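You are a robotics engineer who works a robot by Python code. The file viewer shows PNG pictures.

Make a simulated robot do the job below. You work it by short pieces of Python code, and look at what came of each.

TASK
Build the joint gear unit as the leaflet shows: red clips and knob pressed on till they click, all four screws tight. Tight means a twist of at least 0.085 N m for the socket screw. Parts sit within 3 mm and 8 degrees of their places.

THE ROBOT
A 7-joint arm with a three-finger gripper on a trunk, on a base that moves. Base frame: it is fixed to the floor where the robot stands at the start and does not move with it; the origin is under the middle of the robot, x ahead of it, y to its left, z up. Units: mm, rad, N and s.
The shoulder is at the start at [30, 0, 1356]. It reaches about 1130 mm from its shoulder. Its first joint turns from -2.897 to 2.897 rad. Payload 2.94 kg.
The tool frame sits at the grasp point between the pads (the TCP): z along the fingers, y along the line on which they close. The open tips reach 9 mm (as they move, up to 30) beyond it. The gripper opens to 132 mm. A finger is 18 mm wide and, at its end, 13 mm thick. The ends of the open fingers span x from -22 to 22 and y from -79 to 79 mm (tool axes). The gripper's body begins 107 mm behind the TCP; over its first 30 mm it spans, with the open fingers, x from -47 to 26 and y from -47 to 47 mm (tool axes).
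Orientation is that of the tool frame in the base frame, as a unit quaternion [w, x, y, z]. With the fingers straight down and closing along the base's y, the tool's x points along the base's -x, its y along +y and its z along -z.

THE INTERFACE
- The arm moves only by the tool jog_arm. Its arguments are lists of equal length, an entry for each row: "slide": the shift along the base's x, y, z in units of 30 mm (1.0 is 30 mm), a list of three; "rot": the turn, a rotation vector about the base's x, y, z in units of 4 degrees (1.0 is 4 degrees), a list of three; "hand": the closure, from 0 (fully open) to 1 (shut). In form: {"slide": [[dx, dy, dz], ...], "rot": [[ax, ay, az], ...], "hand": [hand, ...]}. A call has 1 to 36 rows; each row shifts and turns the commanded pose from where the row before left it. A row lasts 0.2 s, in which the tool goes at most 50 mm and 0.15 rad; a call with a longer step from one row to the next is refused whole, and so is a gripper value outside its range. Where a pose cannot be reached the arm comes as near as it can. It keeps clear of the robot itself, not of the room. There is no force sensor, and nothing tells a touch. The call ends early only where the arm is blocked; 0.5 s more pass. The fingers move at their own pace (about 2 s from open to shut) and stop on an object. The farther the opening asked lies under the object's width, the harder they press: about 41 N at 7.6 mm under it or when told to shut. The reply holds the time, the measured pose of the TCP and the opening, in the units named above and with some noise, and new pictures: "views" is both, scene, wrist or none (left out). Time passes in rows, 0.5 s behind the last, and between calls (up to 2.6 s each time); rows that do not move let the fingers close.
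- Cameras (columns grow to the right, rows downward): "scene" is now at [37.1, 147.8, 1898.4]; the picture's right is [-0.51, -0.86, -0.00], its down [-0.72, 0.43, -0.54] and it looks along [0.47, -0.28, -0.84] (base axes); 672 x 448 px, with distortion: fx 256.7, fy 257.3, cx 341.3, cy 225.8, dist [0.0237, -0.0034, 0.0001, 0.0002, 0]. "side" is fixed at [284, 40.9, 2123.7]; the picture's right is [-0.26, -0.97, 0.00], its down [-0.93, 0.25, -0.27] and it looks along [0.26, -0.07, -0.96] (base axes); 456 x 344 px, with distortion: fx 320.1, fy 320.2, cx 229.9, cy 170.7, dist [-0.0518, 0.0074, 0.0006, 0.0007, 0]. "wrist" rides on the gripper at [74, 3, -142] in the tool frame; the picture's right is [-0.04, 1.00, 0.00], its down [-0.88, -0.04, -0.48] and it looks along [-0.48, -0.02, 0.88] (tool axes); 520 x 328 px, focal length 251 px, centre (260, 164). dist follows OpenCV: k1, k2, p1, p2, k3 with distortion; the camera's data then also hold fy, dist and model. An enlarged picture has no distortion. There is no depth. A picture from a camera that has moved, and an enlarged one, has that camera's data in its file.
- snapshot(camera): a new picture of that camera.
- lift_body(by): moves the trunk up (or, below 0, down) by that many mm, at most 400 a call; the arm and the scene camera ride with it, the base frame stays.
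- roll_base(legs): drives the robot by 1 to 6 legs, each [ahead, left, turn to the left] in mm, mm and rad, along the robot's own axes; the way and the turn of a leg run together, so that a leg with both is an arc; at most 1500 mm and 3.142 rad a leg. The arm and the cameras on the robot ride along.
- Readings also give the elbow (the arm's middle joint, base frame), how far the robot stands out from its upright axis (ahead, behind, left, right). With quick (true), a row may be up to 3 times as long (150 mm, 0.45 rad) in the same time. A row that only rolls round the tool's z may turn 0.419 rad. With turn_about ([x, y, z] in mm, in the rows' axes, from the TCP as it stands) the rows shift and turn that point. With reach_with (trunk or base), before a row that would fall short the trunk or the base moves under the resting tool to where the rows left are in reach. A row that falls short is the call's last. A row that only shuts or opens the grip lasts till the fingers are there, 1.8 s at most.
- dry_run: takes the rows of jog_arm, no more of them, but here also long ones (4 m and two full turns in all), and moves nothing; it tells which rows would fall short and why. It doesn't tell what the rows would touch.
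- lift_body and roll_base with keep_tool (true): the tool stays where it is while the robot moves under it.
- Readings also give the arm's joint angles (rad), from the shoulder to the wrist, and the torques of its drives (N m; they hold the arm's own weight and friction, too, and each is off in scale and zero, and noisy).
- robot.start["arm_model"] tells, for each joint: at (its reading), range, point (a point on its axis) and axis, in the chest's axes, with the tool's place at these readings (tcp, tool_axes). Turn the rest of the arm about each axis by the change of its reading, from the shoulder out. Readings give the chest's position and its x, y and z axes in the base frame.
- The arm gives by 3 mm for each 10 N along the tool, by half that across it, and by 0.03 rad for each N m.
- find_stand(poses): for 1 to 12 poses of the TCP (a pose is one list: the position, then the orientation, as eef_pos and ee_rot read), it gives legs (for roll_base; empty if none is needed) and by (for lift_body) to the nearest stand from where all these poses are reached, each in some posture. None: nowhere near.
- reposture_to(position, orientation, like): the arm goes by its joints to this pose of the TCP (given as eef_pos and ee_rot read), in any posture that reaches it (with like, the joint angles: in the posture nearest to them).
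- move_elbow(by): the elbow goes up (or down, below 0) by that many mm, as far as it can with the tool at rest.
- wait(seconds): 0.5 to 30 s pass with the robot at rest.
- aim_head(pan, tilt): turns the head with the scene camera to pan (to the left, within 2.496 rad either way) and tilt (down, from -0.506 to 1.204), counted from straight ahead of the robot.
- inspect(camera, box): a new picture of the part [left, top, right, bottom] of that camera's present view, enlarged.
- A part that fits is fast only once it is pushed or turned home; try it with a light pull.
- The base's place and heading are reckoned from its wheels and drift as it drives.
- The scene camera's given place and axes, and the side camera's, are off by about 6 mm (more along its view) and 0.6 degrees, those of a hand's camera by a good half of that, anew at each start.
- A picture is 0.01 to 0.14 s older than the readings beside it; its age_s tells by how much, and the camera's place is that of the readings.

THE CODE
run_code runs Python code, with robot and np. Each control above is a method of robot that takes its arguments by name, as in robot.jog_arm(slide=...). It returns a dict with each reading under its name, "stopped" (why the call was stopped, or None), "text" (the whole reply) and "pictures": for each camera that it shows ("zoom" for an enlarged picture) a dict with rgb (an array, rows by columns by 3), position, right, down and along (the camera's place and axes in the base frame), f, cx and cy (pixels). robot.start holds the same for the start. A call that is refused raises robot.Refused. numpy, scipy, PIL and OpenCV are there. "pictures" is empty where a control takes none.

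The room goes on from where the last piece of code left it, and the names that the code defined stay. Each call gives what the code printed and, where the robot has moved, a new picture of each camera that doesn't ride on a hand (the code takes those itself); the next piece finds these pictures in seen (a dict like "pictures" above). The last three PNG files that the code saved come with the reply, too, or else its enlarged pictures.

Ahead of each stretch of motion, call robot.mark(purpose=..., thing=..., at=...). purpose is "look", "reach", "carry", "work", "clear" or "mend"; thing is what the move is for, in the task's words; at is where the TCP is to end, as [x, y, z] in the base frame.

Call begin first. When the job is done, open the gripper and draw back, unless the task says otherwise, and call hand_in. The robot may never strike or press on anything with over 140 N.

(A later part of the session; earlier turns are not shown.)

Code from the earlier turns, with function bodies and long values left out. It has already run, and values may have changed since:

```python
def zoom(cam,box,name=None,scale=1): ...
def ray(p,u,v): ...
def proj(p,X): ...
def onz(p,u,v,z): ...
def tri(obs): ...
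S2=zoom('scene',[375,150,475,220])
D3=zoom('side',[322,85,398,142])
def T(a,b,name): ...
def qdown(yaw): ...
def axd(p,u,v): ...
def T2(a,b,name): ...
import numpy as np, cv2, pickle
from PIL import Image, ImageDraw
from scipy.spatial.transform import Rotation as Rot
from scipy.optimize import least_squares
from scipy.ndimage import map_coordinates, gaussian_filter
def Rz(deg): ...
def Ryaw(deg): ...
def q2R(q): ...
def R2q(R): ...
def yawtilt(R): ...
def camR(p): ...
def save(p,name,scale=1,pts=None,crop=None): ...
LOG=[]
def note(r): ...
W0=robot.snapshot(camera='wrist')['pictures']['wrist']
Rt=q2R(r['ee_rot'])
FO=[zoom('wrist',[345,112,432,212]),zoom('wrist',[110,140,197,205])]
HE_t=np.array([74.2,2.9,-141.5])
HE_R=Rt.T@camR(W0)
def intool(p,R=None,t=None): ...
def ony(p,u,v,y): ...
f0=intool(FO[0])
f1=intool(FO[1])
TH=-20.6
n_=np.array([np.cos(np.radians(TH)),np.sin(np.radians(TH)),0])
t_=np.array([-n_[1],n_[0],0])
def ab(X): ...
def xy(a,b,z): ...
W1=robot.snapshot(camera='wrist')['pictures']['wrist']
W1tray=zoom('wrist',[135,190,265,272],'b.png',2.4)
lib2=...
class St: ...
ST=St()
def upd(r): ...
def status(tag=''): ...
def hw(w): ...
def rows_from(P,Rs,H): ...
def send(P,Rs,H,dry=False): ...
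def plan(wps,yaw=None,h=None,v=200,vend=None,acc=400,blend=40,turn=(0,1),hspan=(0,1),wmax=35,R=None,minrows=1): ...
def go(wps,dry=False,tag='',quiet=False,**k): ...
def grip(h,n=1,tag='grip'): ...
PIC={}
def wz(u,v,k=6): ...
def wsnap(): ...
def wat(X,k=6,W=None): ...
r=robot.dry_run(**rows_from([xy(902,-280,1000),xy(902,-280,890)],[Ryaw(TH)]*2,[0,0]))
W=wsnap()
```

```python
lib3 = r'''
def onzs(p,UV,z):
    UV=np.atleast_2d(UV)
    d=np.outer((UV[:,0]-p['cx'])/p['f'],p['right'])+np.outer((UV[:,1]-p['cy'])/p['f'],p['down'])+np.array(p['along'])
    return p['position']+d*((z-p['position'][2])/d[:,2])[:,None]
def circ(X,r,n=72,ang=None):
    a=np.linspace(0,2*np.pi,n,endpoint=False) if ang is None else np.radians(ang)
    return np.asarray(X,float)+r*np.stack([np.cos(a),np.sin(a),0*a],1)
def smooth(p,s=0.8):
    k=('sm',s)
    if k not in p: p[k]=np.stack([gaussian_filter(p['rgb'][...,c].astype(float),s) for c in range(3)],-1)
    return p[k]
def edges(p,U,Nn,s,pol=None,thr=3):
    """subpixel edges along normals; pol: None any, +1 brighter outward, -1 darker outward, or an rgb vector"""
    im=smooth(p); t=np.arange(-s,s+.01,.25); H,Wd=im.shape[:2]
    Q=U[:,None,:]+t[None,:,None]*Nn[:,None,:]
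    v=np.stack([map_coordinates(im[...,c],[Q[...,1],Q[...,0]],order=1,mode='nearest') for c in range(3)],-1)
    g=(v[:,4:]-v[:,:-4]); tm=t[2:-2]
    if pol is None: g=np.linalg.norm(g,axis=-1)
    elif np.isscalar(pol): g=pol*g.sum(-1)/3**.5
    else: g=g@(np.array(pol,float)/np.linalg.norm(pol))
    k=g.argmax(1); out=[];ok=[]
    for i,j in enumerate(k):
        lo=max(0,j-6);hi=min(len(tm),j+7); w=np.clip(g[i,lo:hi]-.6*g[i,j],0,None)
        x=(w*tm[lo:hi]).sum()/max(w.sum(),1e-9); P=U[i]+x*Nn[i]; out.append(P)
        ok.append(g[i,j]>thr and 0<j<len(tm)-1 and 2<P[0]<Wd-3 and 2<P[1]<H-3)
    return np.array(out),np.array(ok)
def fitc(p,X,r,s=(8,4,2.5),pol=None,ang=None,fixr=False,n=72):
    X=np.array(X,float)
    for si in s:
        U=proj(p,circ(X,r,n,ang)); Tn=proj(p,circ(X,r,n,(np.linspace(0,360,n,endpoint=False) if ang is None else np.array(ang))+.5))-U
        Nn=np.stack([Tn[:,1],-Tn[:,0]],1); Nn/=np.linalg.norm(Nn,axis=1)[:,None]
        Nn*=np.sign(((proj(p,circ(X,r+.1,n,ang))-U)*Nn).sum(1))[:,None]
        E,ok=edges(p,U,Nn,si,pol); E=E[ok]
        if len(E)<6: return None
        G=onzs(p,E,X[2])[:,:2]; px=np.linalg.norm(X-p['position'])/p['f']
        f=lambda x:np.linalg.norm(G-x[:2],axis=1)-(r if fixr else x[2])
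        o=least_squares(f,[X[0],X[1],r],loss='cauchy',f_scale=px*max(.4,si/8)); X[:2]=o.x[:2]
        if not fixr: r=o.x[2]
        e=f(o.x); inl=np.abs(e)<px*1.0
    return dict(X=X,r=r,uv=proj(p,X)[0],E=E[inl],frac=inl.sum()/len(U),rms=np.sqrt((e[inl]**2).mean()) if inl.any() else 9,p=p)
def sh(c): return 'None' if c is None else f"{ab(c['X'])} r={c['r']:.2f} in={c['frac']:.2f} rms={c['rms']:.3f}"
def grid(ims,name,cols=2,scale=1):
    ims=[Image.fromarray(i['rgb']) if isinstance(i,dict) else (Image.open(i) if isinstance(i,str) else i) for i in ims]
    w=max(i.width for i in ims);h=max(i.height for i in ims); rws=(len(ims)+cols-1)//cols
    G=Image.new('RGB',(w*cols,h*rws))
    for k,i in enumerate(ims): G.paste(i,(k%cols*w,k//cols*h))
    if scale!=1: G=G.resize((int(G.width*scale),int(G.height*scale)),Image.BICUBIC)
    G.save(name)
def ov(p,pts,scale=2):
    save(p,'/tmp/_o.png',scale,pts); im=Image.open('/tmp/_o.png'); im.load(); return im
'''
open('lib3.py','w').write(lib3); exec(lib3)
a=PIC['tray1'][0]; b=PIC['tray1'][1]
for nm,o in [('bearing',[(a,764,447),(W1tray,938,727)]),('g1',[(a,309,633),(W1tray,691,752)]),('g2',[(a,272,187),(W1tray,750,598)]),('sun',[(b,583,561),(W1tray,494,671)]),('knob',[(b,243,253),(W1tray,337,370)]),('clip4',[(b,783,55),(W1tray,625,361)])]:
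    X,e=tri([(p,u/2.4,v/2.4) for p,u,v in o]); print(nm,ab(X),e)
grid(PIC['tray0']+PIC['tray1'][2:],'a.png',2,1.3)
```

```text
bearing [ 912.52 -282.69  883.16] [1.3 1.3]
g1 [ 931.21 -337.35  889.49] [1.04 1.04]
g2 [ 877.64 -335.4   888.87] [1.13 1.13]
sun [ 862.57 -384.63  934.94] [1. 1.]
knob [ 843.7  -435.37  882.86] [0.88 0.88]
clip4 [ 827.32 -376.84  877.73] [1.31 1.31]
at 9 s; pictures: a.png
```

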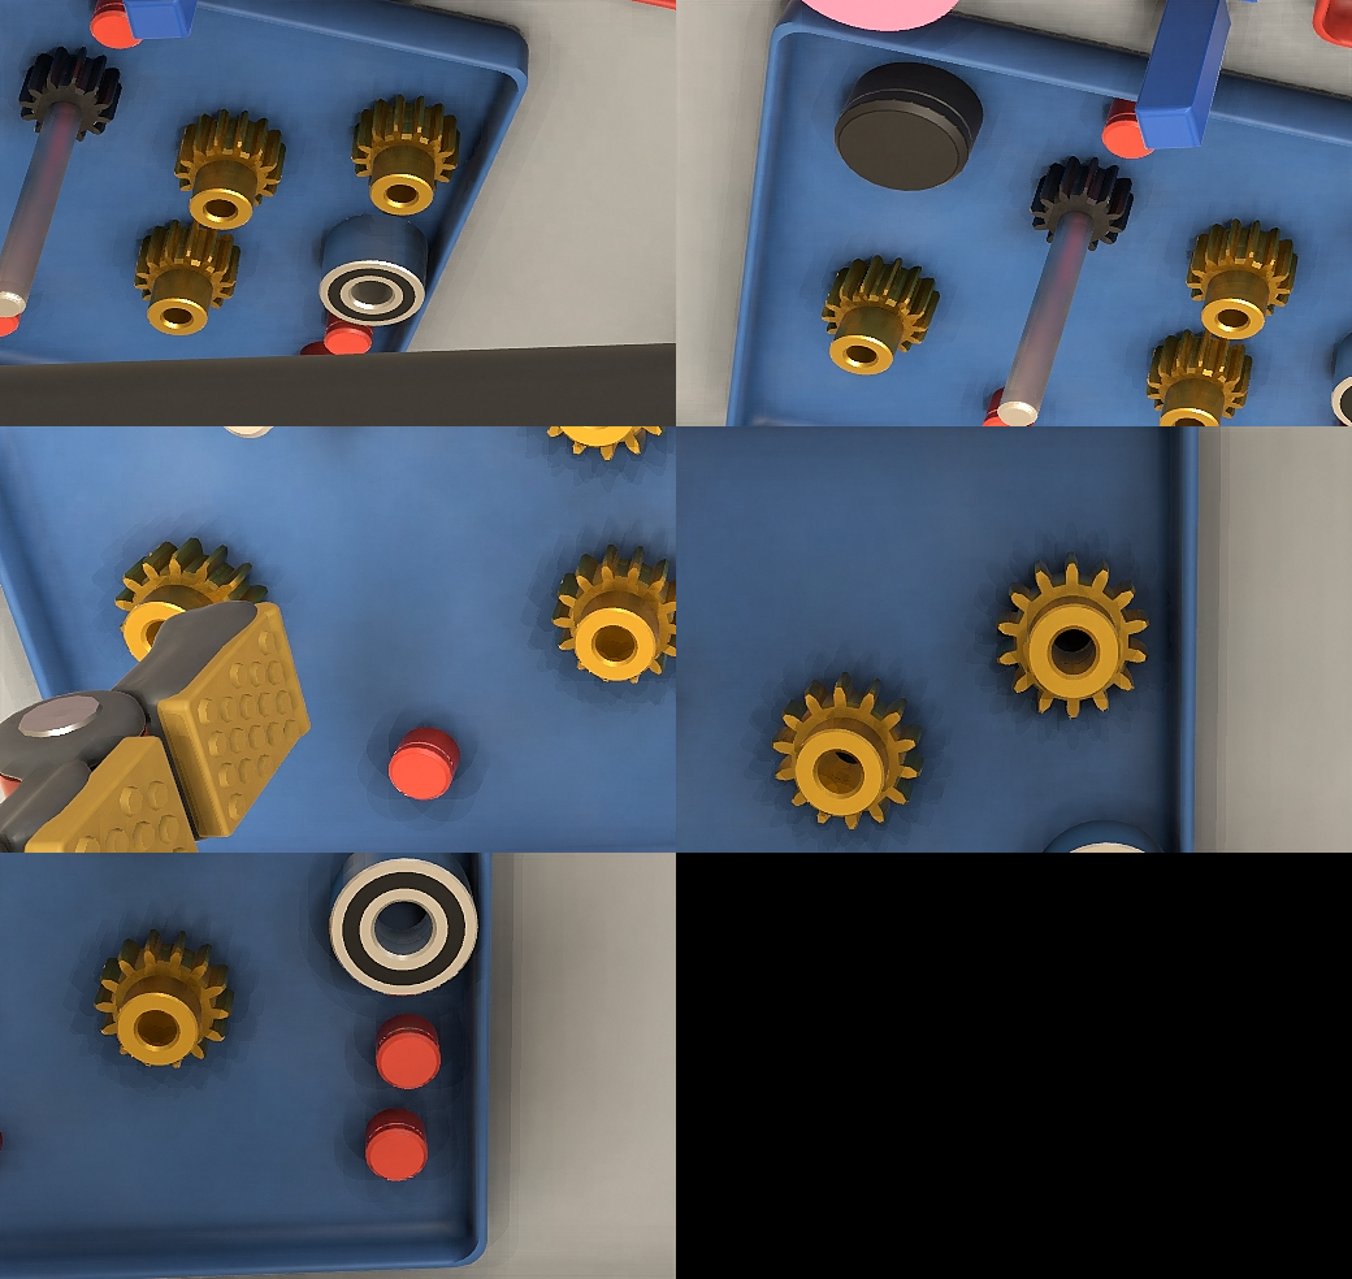

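```python
robot.mark(purpose='reach',thing='bearing',at=xy(912.5,-282.7,940).tolist())
go([xy(912.5,-282.7,960),xy(912.5,-282.7,940)],h=hw(48),v=120,minrows=6)
W=wsnap(); save(W,'a.png',2)
PIC['tray2']=[wat(xy(a,b,885),k,W) for a,b,k in [(912,-283,4),(860,-290,4),(862,-385,3),(900,-340,3)]]
PIC['f48']=[wz(260,175,4)]
save(PIC['tray2'][0],'b.png',2.4);save(PIC['f48'][0],'c.png',2.4)
```

```text
t=10.7 p=[ 753.5 -584.6  941.4] err=[-1.19  1.08  1.4 ] yaw=-20.39 (cmd -20.60) tilt=[-0.02 -0.11] w=48.6 tq=[-0.99, -45.39, -27.31, -12.18, 0.22, -0.04, -0.39] q=[0.721, 1.108, 0.227, 0.709, 0.005, 1.087, -0.372] trunk=-319.0
at 11 s; pictures: scene, side, a.png, b.png, c.png
```

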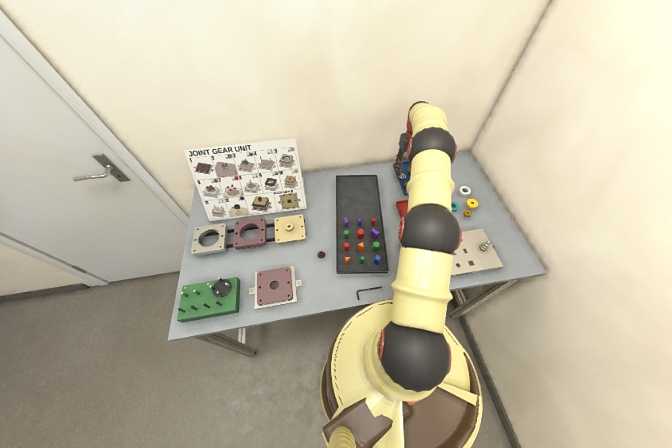

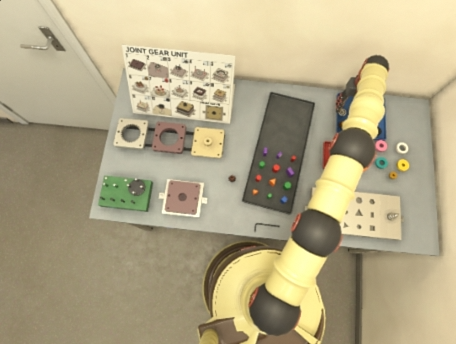

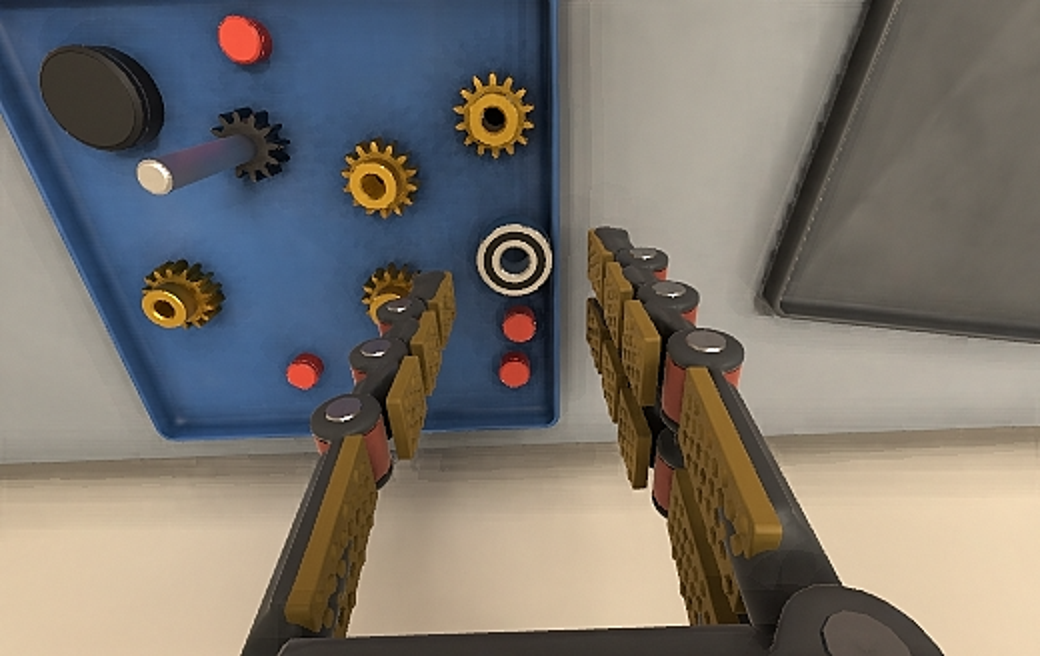

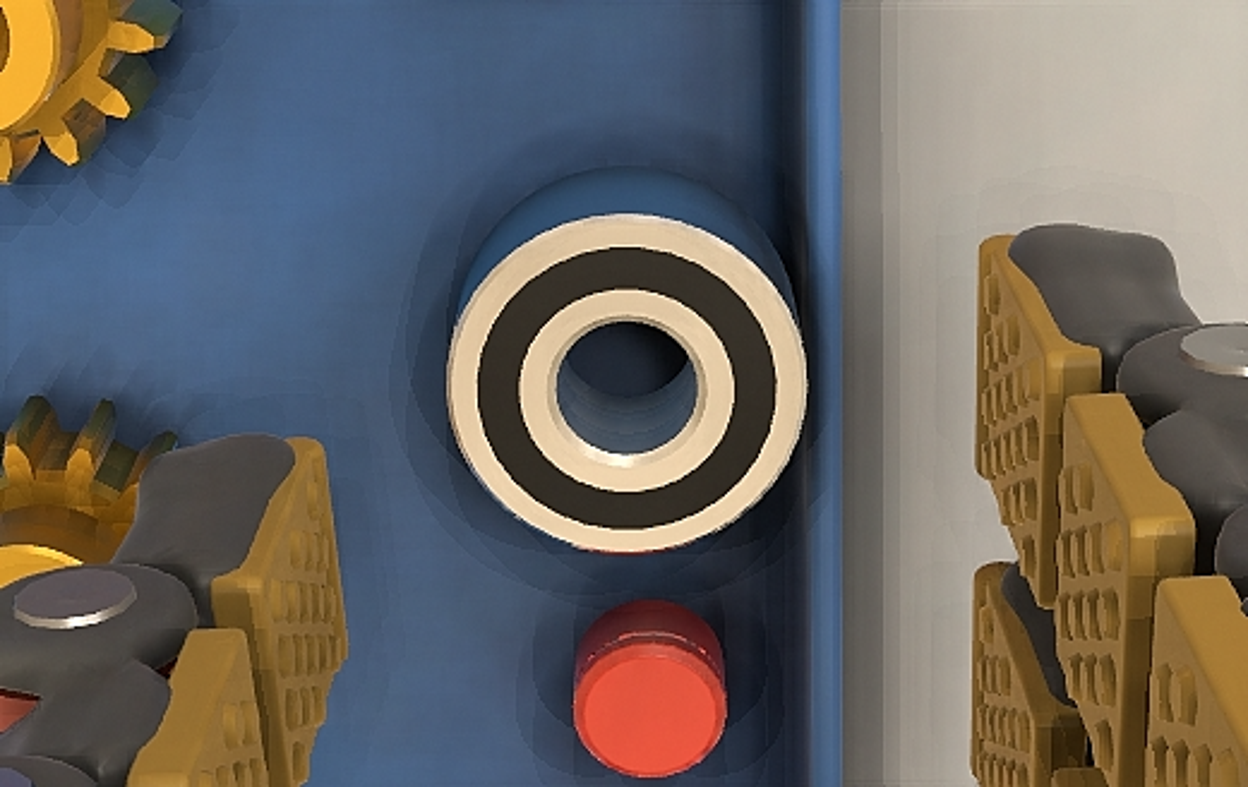

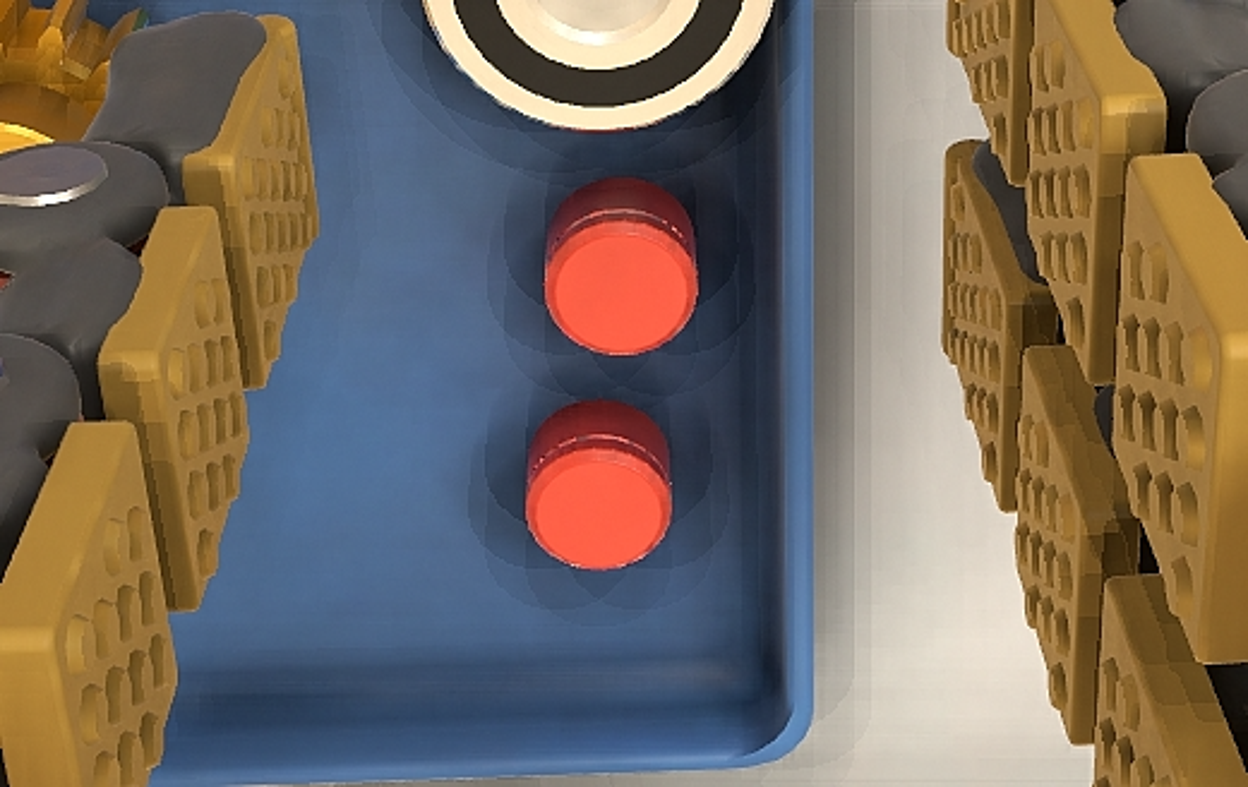

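```python
lib4 = r'''
OBS=[]   # name, picture, uv, apparent radius (r / height of the camera over it)
CAL=St(); CAL.x=np.zeros(6); CAL.dp={}; CAL.L={}
def toolpose(p):
    Rt=camR(p)@HE_R.T; return np.array(p['position'],float)-Rt@HE_t, Rt
def cor(p,x=None,dp=None):
    """picture with the calibrated camera pose"""
    p=p.get('raw',p); x=CAL.x if x is None else x
    if dp is None: dp=CAL.dp.get(p.get('rd'),np.zeros(6))
    if 'tp' not in p: p['tp']=toolpose(p)
    P,Rt=p['tp']; P=P+dp[:3]; Rt=Rot.from_rotvec(dp[3:]).as_matrix()@Rt
    Rc=Rt@Rot.from_rotvec(x[3:]).as_matrix()@HE_R
    q=dict(p); q['raw']=p; q['position']=P+Rt@(HE_t+x[:3]); q['right'],q['down'],q['along']=Rc.T; q['P']=P; q['Rt']=Rt
    return q
def tl(p):
    """picture with its camera in the tool frame"""
    p=p.get('raw',p)
    q=intool(p,Rot.from_rotvec(CAL.x[3:]).as_matrix()@HE_R,HE_t+CAL.x[:3]); q['raw']=p; return q
def addobs(name,c,w=1):
    p=c['p']; OBS.append((name,p.get('raw',p),c['uv'],c['r']/(p['position'][2]-c['X'][2]),w))
    if name not in CAL.L: CAL.L[name]=np.r_[c['X'],c['r']]
def bundle(extra=None,fixcal=False,names=None,verbose=True,sp=.25,sr=.001):
    O=[o for o in OBS if names is None or o[0] in names]
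    N=sorted({o[0] for o in O}); RDS=sorted({o[1]['rd'] for o in O})
    x0=np.r_[CAL.x,np.concatenate([CAL.dp.get(k,np.zeros(6)) for k in RDS]),np.concatenate([CAL.L[n] for n in N])]
    iL=6+6*len(RDS); c0=CAL.x.copy()
    def f(x,det=False):
        dp={k:x[6+6*i:12+6*i] for i,k in enumerate(RDS)}; L={n:x[iL+4*i:iL+4*i+4] for i,n in enumerate(N)}
        res=[]; cache={}
        for n,p,uv,ra,w in O:
            if p['rd'] not in cache: cache[p['rd']]=cor(p,x[:6],dp[p['rd']])
            q=cache[p['rd']]; X=L[n][:3]-q['position']; z=X@q['along']
            e=np.array([X@q['right']/z*p['f']+p['cx'],X@q['down']/z*p['f']+p['cy']])-uv
            res+= [e[0]/.5*w,e[1]/.5*w, 0 if ra is None else (ra*(q['position'][2]-L[n][2])-L[n][3])/.08*w]
        if det: return np.array(res).reshape(-1,3)
        res=np.array(res); pr=[(x[:6]-c0)*1e5 if fixcal else x[:6]/np.array([3,3,3,.006,.006,.006])]
        for k in RDS: pr.append(dp[k]/np.array([sp]*3+[sr]*3))
        pr.append(np.array([(L[n][3]-CAL.L[n][3])*.01 for n in N]))
        if extra: pr.append(extra(x[:6],L))
        return np.concatenate([res]+pr)
    o=least_squares(f,x0,x_scale='jac',loss='soft_l1',f_scale=2.5); x=o.x
    sd=np.sqrt(np.diag(np.linalg.pinv(o.jac.T@o.jac)))
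    CAL.x=x[:6].copy()
    for i,k in enumerate(RDS): CAL.dp[k]=x[6+6*i:12+6*i].copy()
    for i,n in enumerate(N): CAL.L[n]=x[iL+4*i:iL+4*i+4].copy()
    if verbose:
        print('cal t',x[:3],'+-',sd[:3],'r(deg)',np.degrees(x[3:6]),'+-',np.degrees(sd[3:6]),'cost',round(o.cost,1),len(O))
        for k in RDS: print('  rd',k,CAL.dp[k][:3],CAL.dp[k][3:]*1000)
        D=f(x,True)
        for i,n in enumerate(N):
            m=[j for j,q in enumerate(O) if q[0]==n]
            print(' ',n,ab(CAL.L[n][:3]),'r %.2f'%CAL.L[n][3],'sd',sd[iL+4*i:iL+4*i+3],'n',len(m),'res',np.abs(D[m]).max(0))
'''
open('lib4.py','w').write(lib4); exec(lib4)
W1tray['rd']=1
guess={'bearO':([912.5,-282.7,883],13.2,1),'bearI':([912.5,-282.7,883],9.6,-1),'g1':([931.2,-337.3,889.5],8.7,-1),'g2':([877.6,-335.4,889],8.7,-1),'g3':([856,-287,889],8.7,-1),'g4':([923,-434,889],8.7,-1),'sun':([862.6,-384.6,935],4.6,-1),
 'c2':([947,-282,877.7],7.3,(-1,0,1)),'c1':([972,-285,877.7],7.3,(-1,0,1)),'c3':([968,-391,877.7],7.3,(-1,0,1)),'c4':([827.3,-376.8,877.7],7.3,(-1,0,1))}
ims=[]
for p in [W1tray]+PIC['tray0']+PIC['tray1']+PIC['tray2']:
    pts=[]
    for n,(g,r,pol) in guess.items():
        X=xy(*g); u,v=proj(p,X)[0]
        if not(15<u<505 and 15<v<313): continue
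        sc_=p['f']/np.linalg.norm(X-p['position'])
        c=fitc(p,X,r,s=(max(4,sc_*2.2),max(3,sc_*.8),2.5),pol=pol)
        if c is None: continue
        print(p['rd'],n,sh(c)); pts.append((c['E'],'lime'))
    ims.append(ov(p,pts,1))
grid(ims,'a.png',3,1)
```

```text
1 bearO [ 912.63 -281.89  883.  ] r=13.16 in=1.00 rms=0.072
1 bearI [ 912.63 -281.86  883.  ] r=9.55 in=1.00 rms=0.062
1 g2 [ 877.05 -334.53  889.  ] r=9.03 in=1.00 rms=0.171
1 g3 [ 855.25 -287.09  889.  ] r=9.01 in=1.00 rms=0.119
1 g4 [ 925.61 -433.77  889.  ] r=9.06 in=1.00 rms=0.155
1 sun [ 861.59 -383.97  935.  ] r=4.98 in=1.00 rms=0.065
1 c4 [ 826.47 -376.07  877.7 ] r=7.34 in=0.96 rms=0.125
2 bearO [ 914.9  -281.42  883.  ] r=13.10 in=0.31 rms=0.182
2 bearI [ 915.33 -281.97  883.  ] r=9.34 in=0.32 rms=0.184
2 g1 [ 932.26 -337.94  889.5 ] r=9.21 in=0.21 rms=0.177
2 g2 [ 878.34 -336.17  889.  ] r=9.49 in=0.25 rms=0.218
2 g3 [ 858.95 -285.29  889.  ] r=9.11 in=0.96 rms=0.111
2 c2 [ 945.92 -282.17  877.7 ] r=5.82 in=0.35 rms=0.172
2 c4 [ 829.29 -376.29  877.7 ] r=6.09 in=0.42 rms=0.156
2 g2 [ 878.   -336.41  889.  ] r=9.65 in=0.29 rms=0.193
2 g4 [ 924.   -435.25  889.  ] r=7.78 in=0.21 rms=0.230
2 sun [ 865.61 -382.65  935.  ] r=5.06 in=0.75 rms=0.064
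2 c4 [ 829.88 -374.74  877.7 ] r=7.58 in=0.72 rms=0.107
3 bearO [ 913.17 -284.03  883.  ] r=13.20 in=1.00 rms=0.030
3 bearI [ 913.17 -284.03  883.  ] r=9.49 in=1.00 rms=0.025
3 g1 [ 931.6  -338.44  889.5 ] r=8.86 in=0.89 rms=0.089
3 g2 [ 878.02 -336.49  889.  ] r=8.80 in=0.88 rms=0.110
3 c2 [ 948.07 -283.42  877.7 ] r=7.42 in=0.99 rms=0.071
3 sun [ 863.09 -385.58  935.  ] r=4.95 in=0.92 rms=0.030
3 c4 [ 827.75 -377.98  877.7 ] r=7.44 in=0.72 rms=0.024
3 g1 [ 931.59 -338.43  889.5 ] r=8.86 in=0.90 rms=0.087
3 g4 [ 922.84 -433.67  889.  ] r=9.29 in=0.25 rms=0.135
3 c3 [ 970.36 -391.16  877.7 ] r=7.45 in=1.00 rms=0.073
3 g2 [ 878.01 -336.5   889.  ] r=8.79 in=0.85 rms=0.099
3 g3 [ 856.27 -289.23  889.  ] r=8.73 in=0.81 rms=0.094
3 bearO [ 913.17 -284.03  883.  ] r=13.20 in=1.00 rms=0.030
3 bearI [ 913.17 -284.03  883.  ] r=9.49 in=1.00 rms=0.024
3 g1 [ 931.59 -338.44  889.5 ] r=8.85 in=0.90 rms=0.091
3 c2 [ 948.06 -283.42  877.7 ] r=7.41 in=0.99 rms=0.071
3 c1 [ 973.68 -286.75  877.7 ] r=7.40 in=1.00 rms=0.080
4 bearO [ 912.32 -282.64  883.  ] r=13.18 in=1.00 rms=0.030
4 bearI [ 912.33 -282.64  883.  ] r=9.47 in=1.00 rms=0.021
4 c2 [ 947.15 -281.98  877.7 ] r=7.43 in=1.00 rms=0.041
4 g2 [ 877.31 -334.95  889.  ] r=8.80 in=0.60 rms=0.078
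4 g3 [ 855.85 -287.51  889.  ] r=8.71 in=0.68 rms=0.079
4 g2 [ 877.36 -334.91  889.  ] r=8.75 in=0.85 rms=0.123
4 sun [ 862.44 -383.77  935.  ] r=4.94 in=0.96 rms=0.044
4 bearO [ 912.26 -282.68  883.  ] r=13.18 in=0.90 rms=0.032
4 bearI [ 912.27 -282.67  883.  ] r=9.48 in=1.00 rms=0.028
4 g1 [ 930.81 -336.7   889.5 ] r=8.95 in=0.46 rms=0.097
4 g2 [ 877.34 -334.94  889.  ] r=8.79 in=0.76 rms=0.106
4 c2 [ 947.08 -282.    877.7 ] r=7.42 in=1.00 rms=0.066
at 11 s; pictures: _o.png, a.png
```

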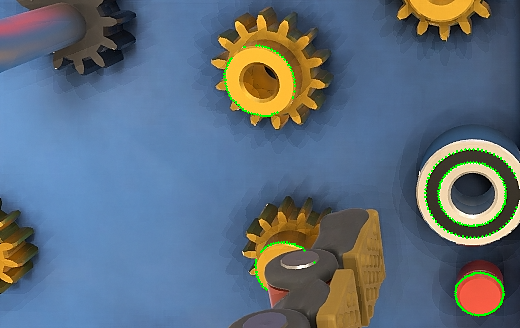

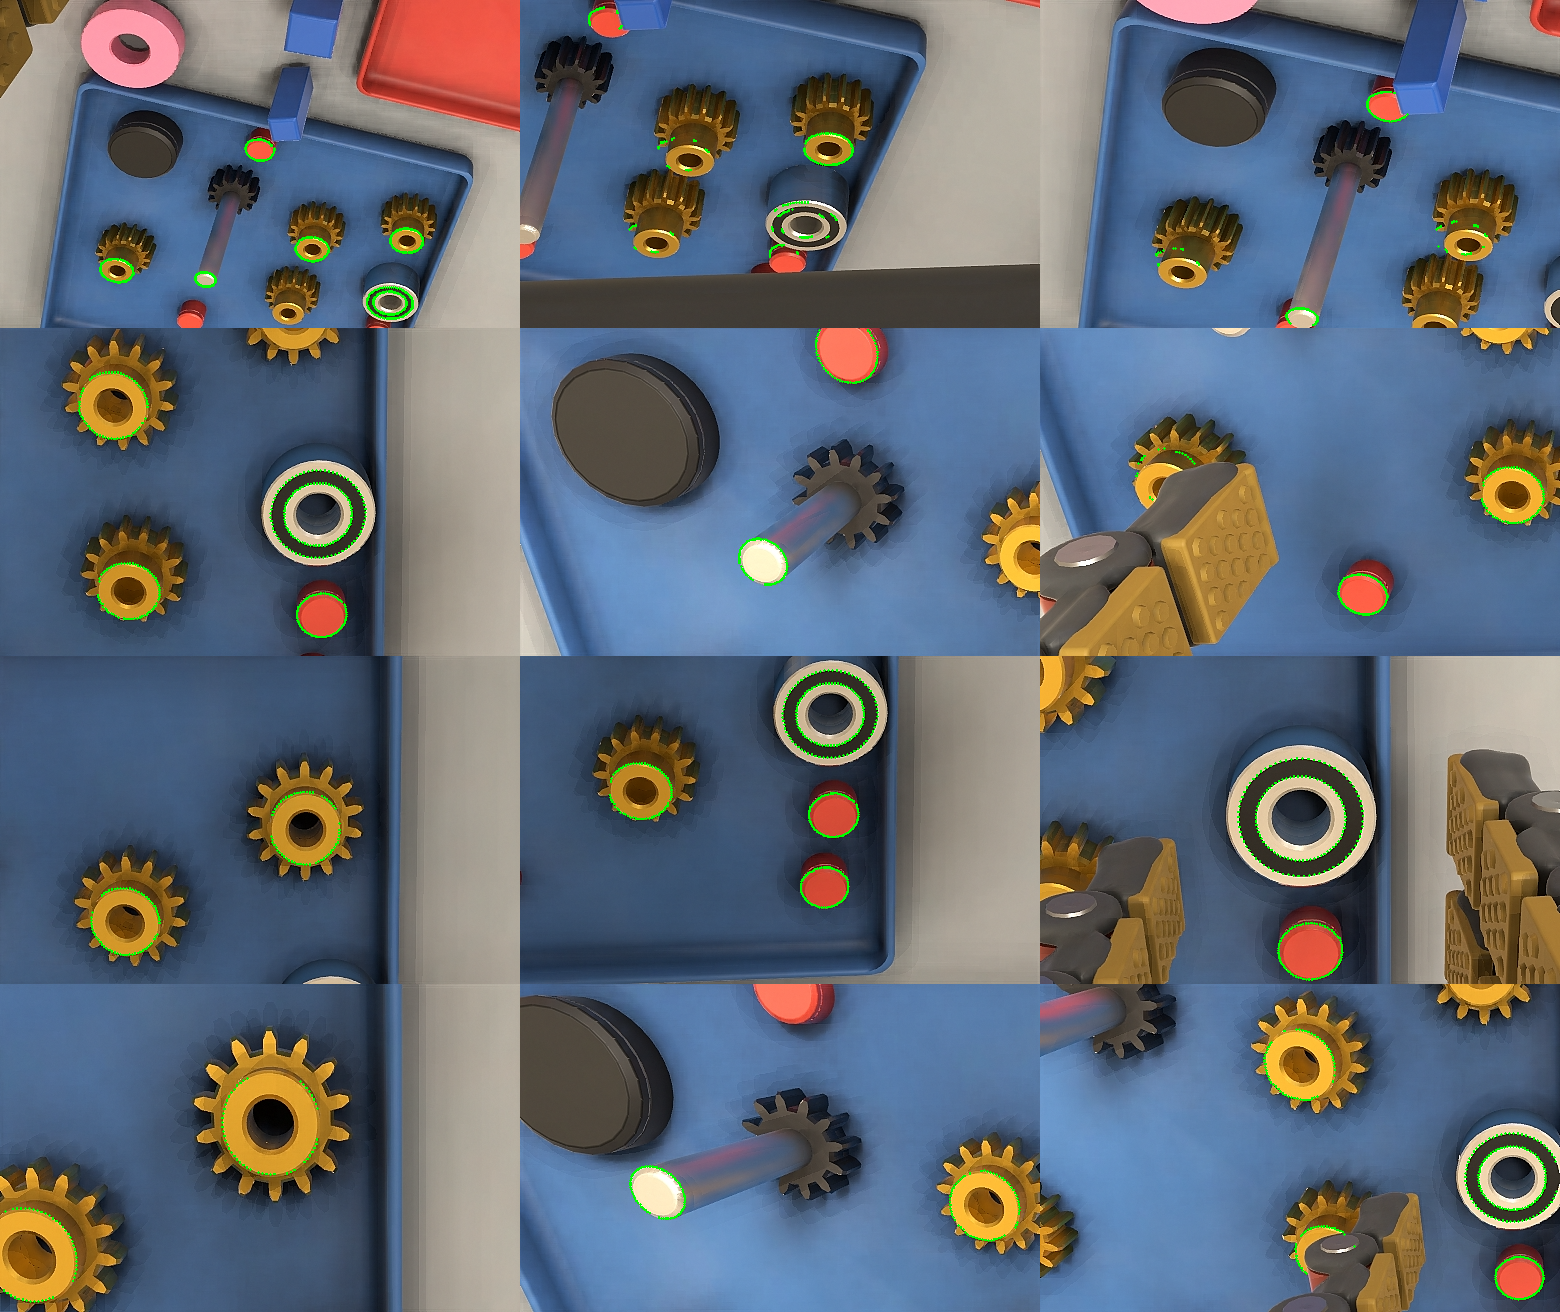

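```python
import os
def ov(p,pts,scale=2):
    im=Image.fromarray(p['rgb'])
    if scale!=1: im=im.resize((int(round(im.width*scale)),int(round(im.height*scale))),Image.BICUBIC)
    d=ImageDraw.Draw(im)
    for P,c in pts:
        for u,v in np.atleast_2d(P):
            u=(u+.5)*scale-.5; v=(v+.5)*scale-.5
            d.ellipse([u-.8,v-.8,u+.8,v+.8],fill=c)
    return im
XB=xy(912.3,-282.6,883)
c=fitc(PIC['tray2'][0],XB,13.2,pol=1); print(c['uv'],sh(c),PIC['tray2'][0]['age_s'])
box=None
W=wsnap(); uvB=proj(W,xy(912,-283,885))[0]
REP=[]
for i in range(4):
    upd(robot.wait(seconds=0.5)); status()
    p=wz(*uvB,4); c=fitc(p,XB,13.2,pol=1); REP.append(c); print((c['uv']-[p['cx'],p['cy']])/p['f']*1000,sh(c),p['age_s'],yawtilt(toolpose(p)[1]),toolpose(p)[0])
p=PIC['tray2'][0]; c=fitc(p,XB,13.2,pol=1);print((c['uv']-[p['cx'],p['cy']])/p['f']*1000,yawtilt(toolpose(p)[1]),toolpose(p)[0])
save(p,'a.png')
```

```text
[260.65 163.15] [ 912.32 -282.64  883.  ] r=13.18 in=1.00 rms=0.030 0.031
 t=11.2 p=[ 753.2 -585.   941. ] err=[-1.49  0.68  1.  ] yaw=-20.39 (cmd -20.60) tilt=[ 0.09 -0.13] w=48.6 tq=[-0.85, -46.05, -28.24, -12.2, 0.08, 0.04, -0.28] q=[0.721, 1.11, 0.227, 0.709, 0.005, 1.087, -0.374] trunk=-319.0
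[  -9.13 -131.17] [ 912.4  -282.69  883.  ] r=13.19 in=1.00 rms=0.027 0.04 (np.float64(-20.34629030763573), array([-0.03, -0.18])) [ 753.41 -583.1   941.33]
 t=11.7 p=[ 753.2 -584.9  941.1] err=[-1.49  0.78  1.1 ] yaw=-20.39 (cmd -20.60) tilt=[-0.02 -0.11] w=48.6 tq=[-0.82, -45.26, -27.88, -12.19, 0.13, 0.07, -0.29] q=[0.721, 1.11, 0.227, 0.709, 0.005, 1.087, -0.374] trunk=-319.0
[  -9.38 -131.18] [ 912.36 -282.66  883.  ] r=13.18 in=1.00 rms=0.028 0.049 (np.float64(-20.342853114388877), array([-0.04, -0.18])) [ 753.4  -583.01  941.33]
 t=12.2 p=[ 753.2 -584.9  941.1] err=[-1.49  0.78  1.1 ] yaw=-20.39 (cmd -20.60) tilt=[-0.02 -0.11] w=48.6 tq=[-0.9, -45.3, -28.02, -11.74, 0.06, 0.05, -0.25] q=[0.721, 1.11, 0.227, 0.709, 0.005, 1.087, -0.374] trunk=-319.0
[  -9.34 -131.06] [ 912.39 -282.66  883.  ] r=13.18 in=1.00 rms=0.028 0.024 (np.float64(-20.343965137751873), array([-0.04, -0.18])) [ 753.4  -583.01  941.33]
 t=12.7 p=[ 753.2 -584.9  941.1] err=[-1.49  0.78  1.1 ] yaw=-20.39 (cmd -20.60) tilt=[-0.02 -0.11] w=48.6 tq=[-0.59, -45.5, -28.06, -12.24, 0.06, 0.1, -0.27] q=[0.721, 1.11, 0.227, 0.709, 0.005, 1.087, -0.374] trunk=-319.0
[  -9.27 -131.04] [ 912.4  -282.64  883.  ] r=13.19 in=1.00 rms=0.026 0.033 (np.float64(-20.343965137751873), array([-0.04, -0.18])) [ 753.4  -583.01  941.33]
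[ -11.31 -132.45] (np.float64(-20.34963840390242), array([-0.05, -0.17])) [ 753.69 -582.64  941.63]
at 13 s; pictures: scene, side, a.png
```

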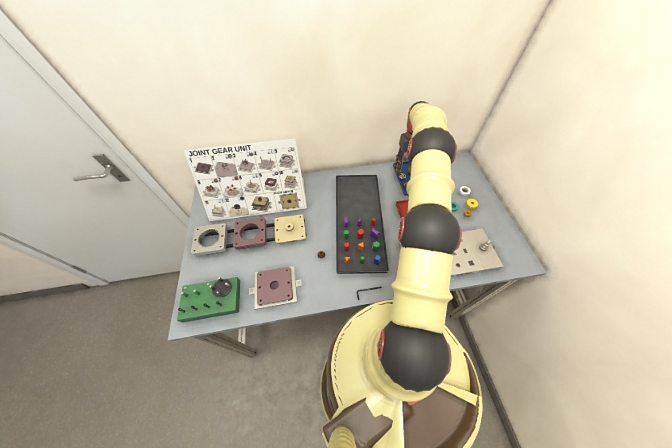

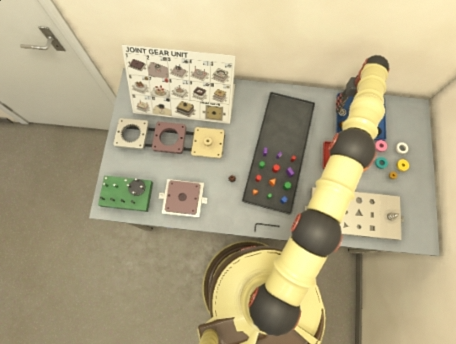

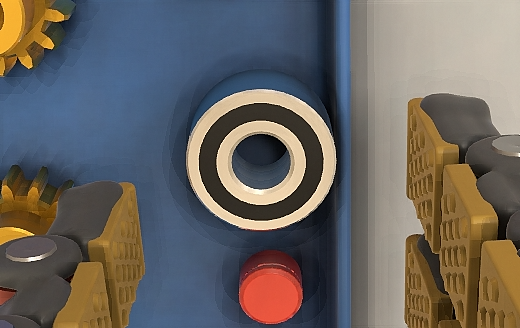

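```python
W0['rd']=0
for p in [W0,W1tray,PIC['tray0'][0],PIC['tray1'][0],PIC['tray2'][0],REP[-1]['p']]:
    l=LOG[p['rd']]; Rt_=q2R(l['ee_rot']); P,R=toolpose(p)
    print(p['rd'],l['eef_pos'],P-l['eef_pos'],'cam in tool',Rt_.T@(p['position']-l['eef_pos']),'drot',Rot.from_matrix(R@Rt_.T).as_rotvec()*1000,l['chest position'],l['chest axes'][2],l['robot x, y, heading'])
AM=robot.start['arm_model']
def fk(q,l=None,frames=False):
    T=np.eye(4); ax=[];pt=[]
    for i in range(7):
        a=np.array(AM['axis'][i]);a=a/np.linalg.norm(a);c=np.array(AM['point'][i])
        ax.append(T[:3,:3]@a); pt.append(T[:3,:3]@c+T[:3,3])
        M=np.eye(4);M[:3,:3]=Rot.from_rotvec(a*(q[i]-AM['at'][i])).as_matrix();M[:3,3]=c-M[:3,:3]@c;T=T@M
    P=T[:3,:3]@np.array(AM['tcp'])+T[:3,3];R=T[:3,:3]@np.array(AM['tool_axes']).T
    if l is not None:
        Cx=np.array(l['chest axes']).T; P=Cx@P+l['chest position']; R=Cx@R; ax=[Cx@a for a in ax]; pt=[Cx@c+l['chest position'] for c in pt]
    return (P,R,np.array(ax),np.array(pt)) if frames else (P,R)
for l in LOG:
    P,R=fk(l['joint angles'],l); print(P-l['eef_pos'],Rot.from_matrix(R@q2R(l['ee_rot']).T).as_rotvec()*1000)
```

```text
0 [246.1, -461.5, 1139.7] [-0.08 -0.   -0.05] cam in tool [  74.28    2.9  -141.45] drot [-0.  0. -0.] [3.2, -4.0, 1354.5] [0.0021, -0.0025, 1.0] [-3.2, -1.8, -0.004]
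1 [353.3, -503.1, 1139.3] [ 0.8   0.01 -0.11] cam in tool [  73.58    3.17 -141.29] drot [-1.19 -1.27 -1.2 ] [111.1, -42.3, 1353.2] [0.0029, -0.003, 1.0] [112.0, -39.6, -0.005]
2 [353.8, -502.4, 1040.2] [-0.05  0.41  1.84] cam in tool [  74.61    3.35 -143.15] drot [-0.8  -2.49  0.95] [109.9, -41.8, 1254.7] [0.002, -0.0023, 1.0] [111.8, -39.6, -0.005]
3 [718.0, -583.8, 1000.9] [ 0.26 -0.16  0.28] cam in tool [  74.56    2.5  -141.45] drot [-0.94 -4.51  3.36] [115.3, -44.6, 1254.3] [0.0052, -0.0035, 1.0] [111.8, -39.6, -0.005]
4 [753.5, -584.6, 941.4] [0.19 1.96 0.23] cam in tool [  74.87    4.76 -141.65] drot [-0.5  -1.06  0.78] [115.8, -44.8, 1254.3] [0.0057, -0.0036, 1.0] [111.8, -39.6, -0.005]
8 [753.2, -584.9, 941.1] [0.2  1.89 0.23] cam in tool [  74.84    4.66 -141.65] drot [-0.32 -1.14  0.88] [115.8, -44.8, 1254.3] [0.0056, -0.0036, 1.0] [111.8, -39.6, -0.005]
[-1.81  2.66  1.91] [ 0.37 -1.83 -0.12]
[-2.86  4.71  0.7 ] [-2.81 -1.48 -0.74]
[-4.85  3.65  1.44] [ 0.15 -1.92 -2.42]
[-1.29  1.78  2.99] [-2.26 -5.05  2.16]
[-0.96  1.37  3.59] [-2.28 -5.29 -1.78]
[-1.13  2.12  2.36] [-2.87 -3.44  0.21]
[-1.1   2.09  2.26] [-0.96 -3.84  0.22]
[-1.1   2.09  2.26] [-0.96 -3.84  0.22]
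[-1.1   2.09  2.26] [-0.96 -3.84  0.22]
at 13 s; pictures: none, as the robot has not moved
```

```python
ps=[W0,W1tray,PIC['tray0'][0],PIC['tray1'][0],PIC['tray2'][0]]
HE_R=Rot.from_matrix([q2R(LOG[p['rd']]['ee_rot']).T@camR(p) for p in ps]).mean().as_matrix(); HE_t=np.array([74.3,3.2,-141.8]); print(HE_R.T.round(4).tolist())
def toolpose(p):
    Rt=camR(p)@HE_R.T; P=np.array(p['position'],float)-Rt@HE_t
    l=LOG[p['rd']]; R2=q2R(l['ee_rot'])
    return (P+np.array(l['eef_pos']))/2, Rot.from_matrix([Rt,R2]).mean().as_matrix()
OBS.clear(); CAL.L={}; CAL.dp={}; CAL.x=np.zeros(6)
guess['g4']=([926,-434.5,889],8.8,-1);guess['c3']=([970,-390.5,877.7],7.3,(-1,0,1));guess['c1']=([973,-286,877.7],7.3,(-1,0,1))
for p in [W1tray]+PIC['tray0']+PIC['tray1']+PIC['tray2']+PIC['f48']:
    for n,(g,r,pol) in guess.items():
        X=xy(*g)+(xy(3,1.8,0) if p['rd']==2 else 0); u,v=proj(p,X)[0]
        if not(15<u<505 and 15<v<313): continue
        sc_=p['f']/np.linalg.norm(X-p['position'])
        c=fitc(p,X,r,s=(max(4,sc_*2.),max(3,sc_*.8),2.5),pol=pol)
        if c is None or c['frac']<.75: continue
        addobs(n,c,1 if n[:4] in('bear','sun') else .35)
bundle(sp=.5,sr=.0015)
for p,pts,y in [(PIC['f48'][0],[(294,20),(318,228)],-24.8),(PIC['f48'][0],[(944,150),(942,345)],24.8),(PIC['tray2'][0],[(979,242),(977,470),(973,570)],24.8),(FO[0],[(453,78),(420,290),(405,375),(377,558)],66.6),(FO[1],[(672,135),(748,430)],-66.6)]:
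    for u,v in pts: print(ony(tl(p),u/2.4,v/2.4,y))
```

```text
[[-0.0428, 0.9991, -0.0016], [-0.8784, -0.0384, -0.4763], [-0.4759, -0.019, 0.8793]]
cal t [ 1.34 -0.03  0.05] +- [2.84 2.87 3.  ] r(deg) [-0.09  0.15  0.28] +- [0.27 0.14 0.18] cost 5.9 41
  rd 1 [ 0.2  -0.02  0.2 ] [-0.23 -1.11  0.1 ]
  rd 2 [-0.22 -0.09 -0.52] [ 0.07  0.97 -0.54]
  rd 3 [0.04 0.3  0.13] [0.36 0.07 0.3 ]
  rd 4 [-0.02 -0.19  0.15] [-0.04  0.06 -0.17]
  bearI [ 911.09 -283.75  882.29] r 9.54 sd [2.95 2.94 3.27] n 6 res [0.15 0.3  0.65]
  bearO [ 911.08 -283.76  882.31] r 13.24 sd [2.95 2.94 3.27] n 6 res [0.17 0.25 0.62]
  c1 [ 972.56 -286.8   875.41] r 7.49 sd [6.4  3.75 9.91] n 2 res [0.05 0.06 0.09]
  c2 [ 946.54 -283.29  875.95] r 7.48 sd [3.02 2.96 3.44] n 6 res [0.08 0.11 0.07]
  c3 [ 966.88 -390.94  877.98] r 7.45 sd [2.57 2.69 1.75] n 1 res [0. 0. 0.]
  c4 [ 823.49 -377.65  878.03] r 7.34 sd [2.23 2.94 2.12] n 1 res [0. 0. 0.]
  g1 [ 929.54 -338.49  888.09] r 8.98 sd [2.85 2.86 3.38] n 4 res [0.16 0.03 0.85]
  g2 [ 875.77 -336.18  887.98] r 8.95 sd [2.82 2.85 3.24] n 7 res [0.17 0.2  0.8 ]
  g3 [ 854.18 -288.64  888.01] r 8.98 sd [2.96 2.95 3.26] n 3 res [0.04 0.12 0.91]
  g4 [ 922.78 -435.51  888.68] r 9.12 sd [5.54 3.8  5.01] n 2 res [0.25 0.08 0.22]
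  sun [ 860.83 -385.81  933.37] r 5.00 sd [2.68 2.73 3.16] n 3 res [0.09 0.05 0.09]
[  7.75 -24.8   30.  ]
[ -9.8  -24.8   29.44]
[-4.92 24.8  28.45]
[-21.96  24.8   27.64]
[21.7  24.8  28.07]
[ 4.3  24.8  26.97]
[-4.67 24.8  28.35]
[22.44 66.6   5.6 ]
[ 4.35 66.6   5.41]
[-3.65 66.6   5.67]
[-21.72  66.6    5.39]
[  8.69 -66.6    6.58]
[ -9.65 -66.6    6.25]
at 13 s; pictures: none, as the robot has not moved
```

```python
def zfront(p,uv,X,r):
    """height at which a ray meets the near side of an upright cylinder"""
    o,d=ray(p,*uv); e=o[:2]-X[:2]; A=d[:2]@d[:2];B=2*e@d[:2];Cc=e@e-r*r; t=(-B-np.sqrt(max(B*B-4*A*Cc,0)))/(2*A); return (o+t*d)[2]
p4=cor(PIC['tray2'][0]); XB=CAL.L['bearO'][:3]
print(sh(fitc(p4,XB,16,s=(4,2.5),pol=-1)))
print('bearing foot',zfront(p4,(630/2.4,166/2.4),XB,16), zfront(cor(W1tray),(945/2.4,629/2.4),XB,16))
print('clip foot',zfront(cor(PIC['f48'][0]),(622/2.4,178/2.4),CAL.L['c2'][:3],7.5), zfront(cor(W1tray),(630/2.4,305/2.4),CAL.L['c4'][:3],7.5))
def plane(p,a,b):
    o,d1=ray(p,*a);_,d2=ray(p,*b);n=np.cross(d1,d2);return n/np.linalg.norm(n),o
n1,o1=plane(p4,(841/2.4,50/2.4),(841/2.4,700/2.4))
for uv in [(1131/2.4,440/2.4),(996/2.4,780/2.4)]:
    o,d=ray(cor(W1tray),*uv); print('rim',ab(o+d*((o1-o)@n1)/(d@n1)))
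for uv in [(523/1.3,92/1.3),(440/1.3,270/1.3)]:
    o,d=ray(cor(PIC['tray0'][0]),*uv); print('rim',ab(o+d*((o1-o)@n1)/(d@n1)))
pp=cor(PIC['tray0'][0]); q=cor(PIC['tray1'][0])
def gearpts(X,z,r): return circ([X[0],X[1],z],r,60)
ims=[]
for p in [pp,cor(PIC['tray0'][1])]:
    pts=[]
    for n in ['g1','g2','g3','g4']:
        X=CAL.L[n][:3]; pts+=[(proj(p,gearpts(X,876,16)),'red'),(proj(p,gearpts(X,862,16)),'lime')]
    X=CAL.L['sun'][:3]; pts+=[(proj(p,gearpts(X,876,14)),'red'),(proj(p,gearpts(X,862,14)),'lime')]
    pts+=[(proj(p,gearpts(XB,862,16)),'lime')]
    ims.append(ov(p,pts,2.4))
ims[0].save('a.png');ims[1].save('b.png')
```

```text
[ 910.74 -283.67  882.31] r=15.86 in=1.00 rms=0.064
bearing foot 867.3005459905193 866.7750901111147
clip foot 866.9754327359958 868.6771118226441
rim [ 817.34 -263.37  873.28]
rim [ 926.39 -264.7   880.86]
rim [ 818.63 -263.51  875.14]
rim [ 906.52 -264.03  873.55]
at 13 s; pictures: a.png, b.png
```

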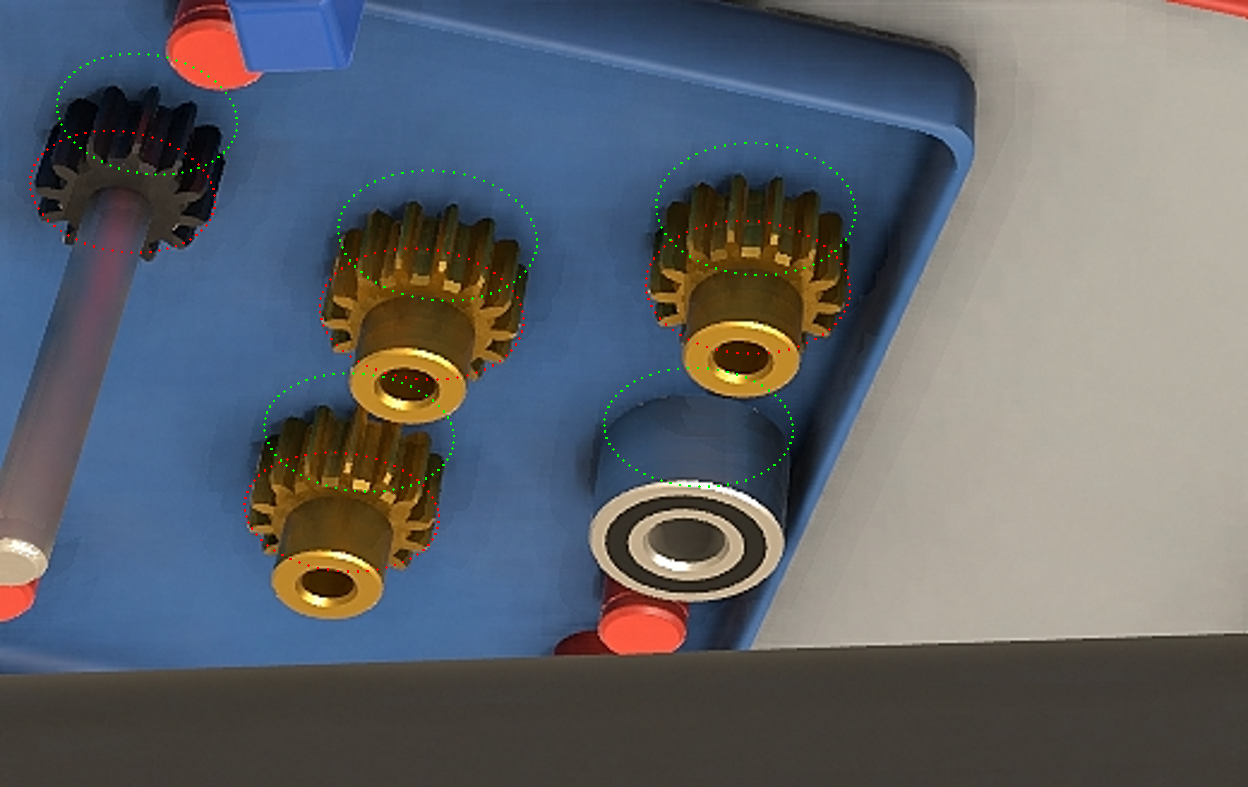

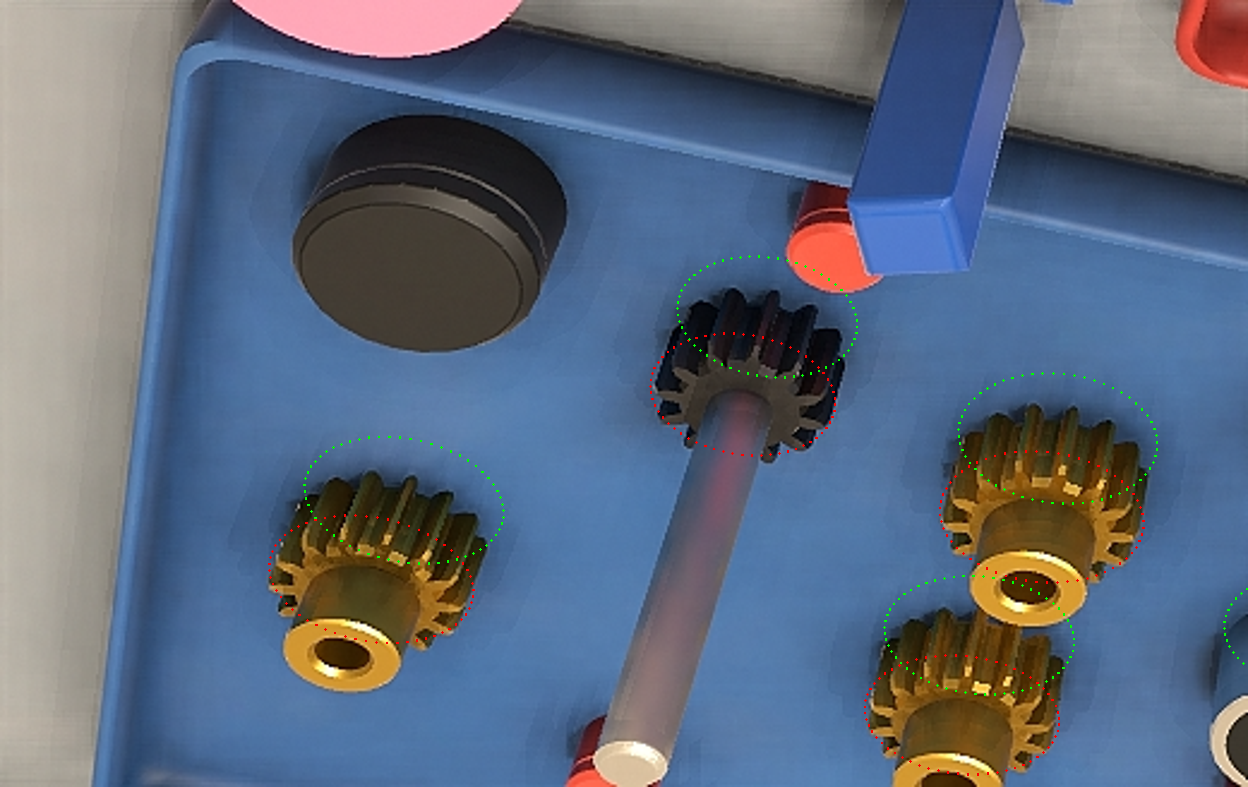

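```python
def here():
    """fused tool position, and its offset from the commanded one"""
    W=cor(wsnap()); return W['P'],W['P']-ST.C
P,off=here(); print(P,off)
tgt=xy(911.1,-284.2,906.6)
robot.mark(purpose='reach',thing='bearing',at=tgt.tolist())
go([tgt-off],v=60,acc=150)
W=wsnap(); p=wat(XB,3,W); PIC['b3']=p
c=fitc(cor(p),XB,13.2,s=(10,4,2.5),pol=1); print(sh(c)); addobs('bearO',c)
q=cor(p); Xs=q['position']+(c['X']-q['position'])*13.24/c['r']; print('bearing top in tool',q['Rt'].T@(Xs-q['P']),q['Rt'].T@(c['X']-q['P']))
save(p,'a.png',2.4)
zoom('scene',[385,140,445,200],'b.png',1.5)
```

```text
[ 753.17 -584.08  941.  ] [-1.52  1.6   1.  ]
 t=14.0 p=[ 752.3 -587.6  906.3] err=[-2.07  0.6   0.7 ] yaw=-20.39 (cmd -20.60) tilt=[ 0.09 -0.13] w=48.6 tq=[-0.96, -47.08, -28.15, -12.24, 0.08, 0.0, -0.32] q=[0.723, 1.168, 0.225, 0.677, 0.005, 1.063, -0.375] trunk=-319.0
[ 910.77 -284.42  882.31] r=13.18 in=1.00 rms=0.027
bearing top in tool [ 0.07  0.39 24.39] [ 0.41  0.4  23.65]
at 14 s; pictures: scene, side, a.png, b.png
```

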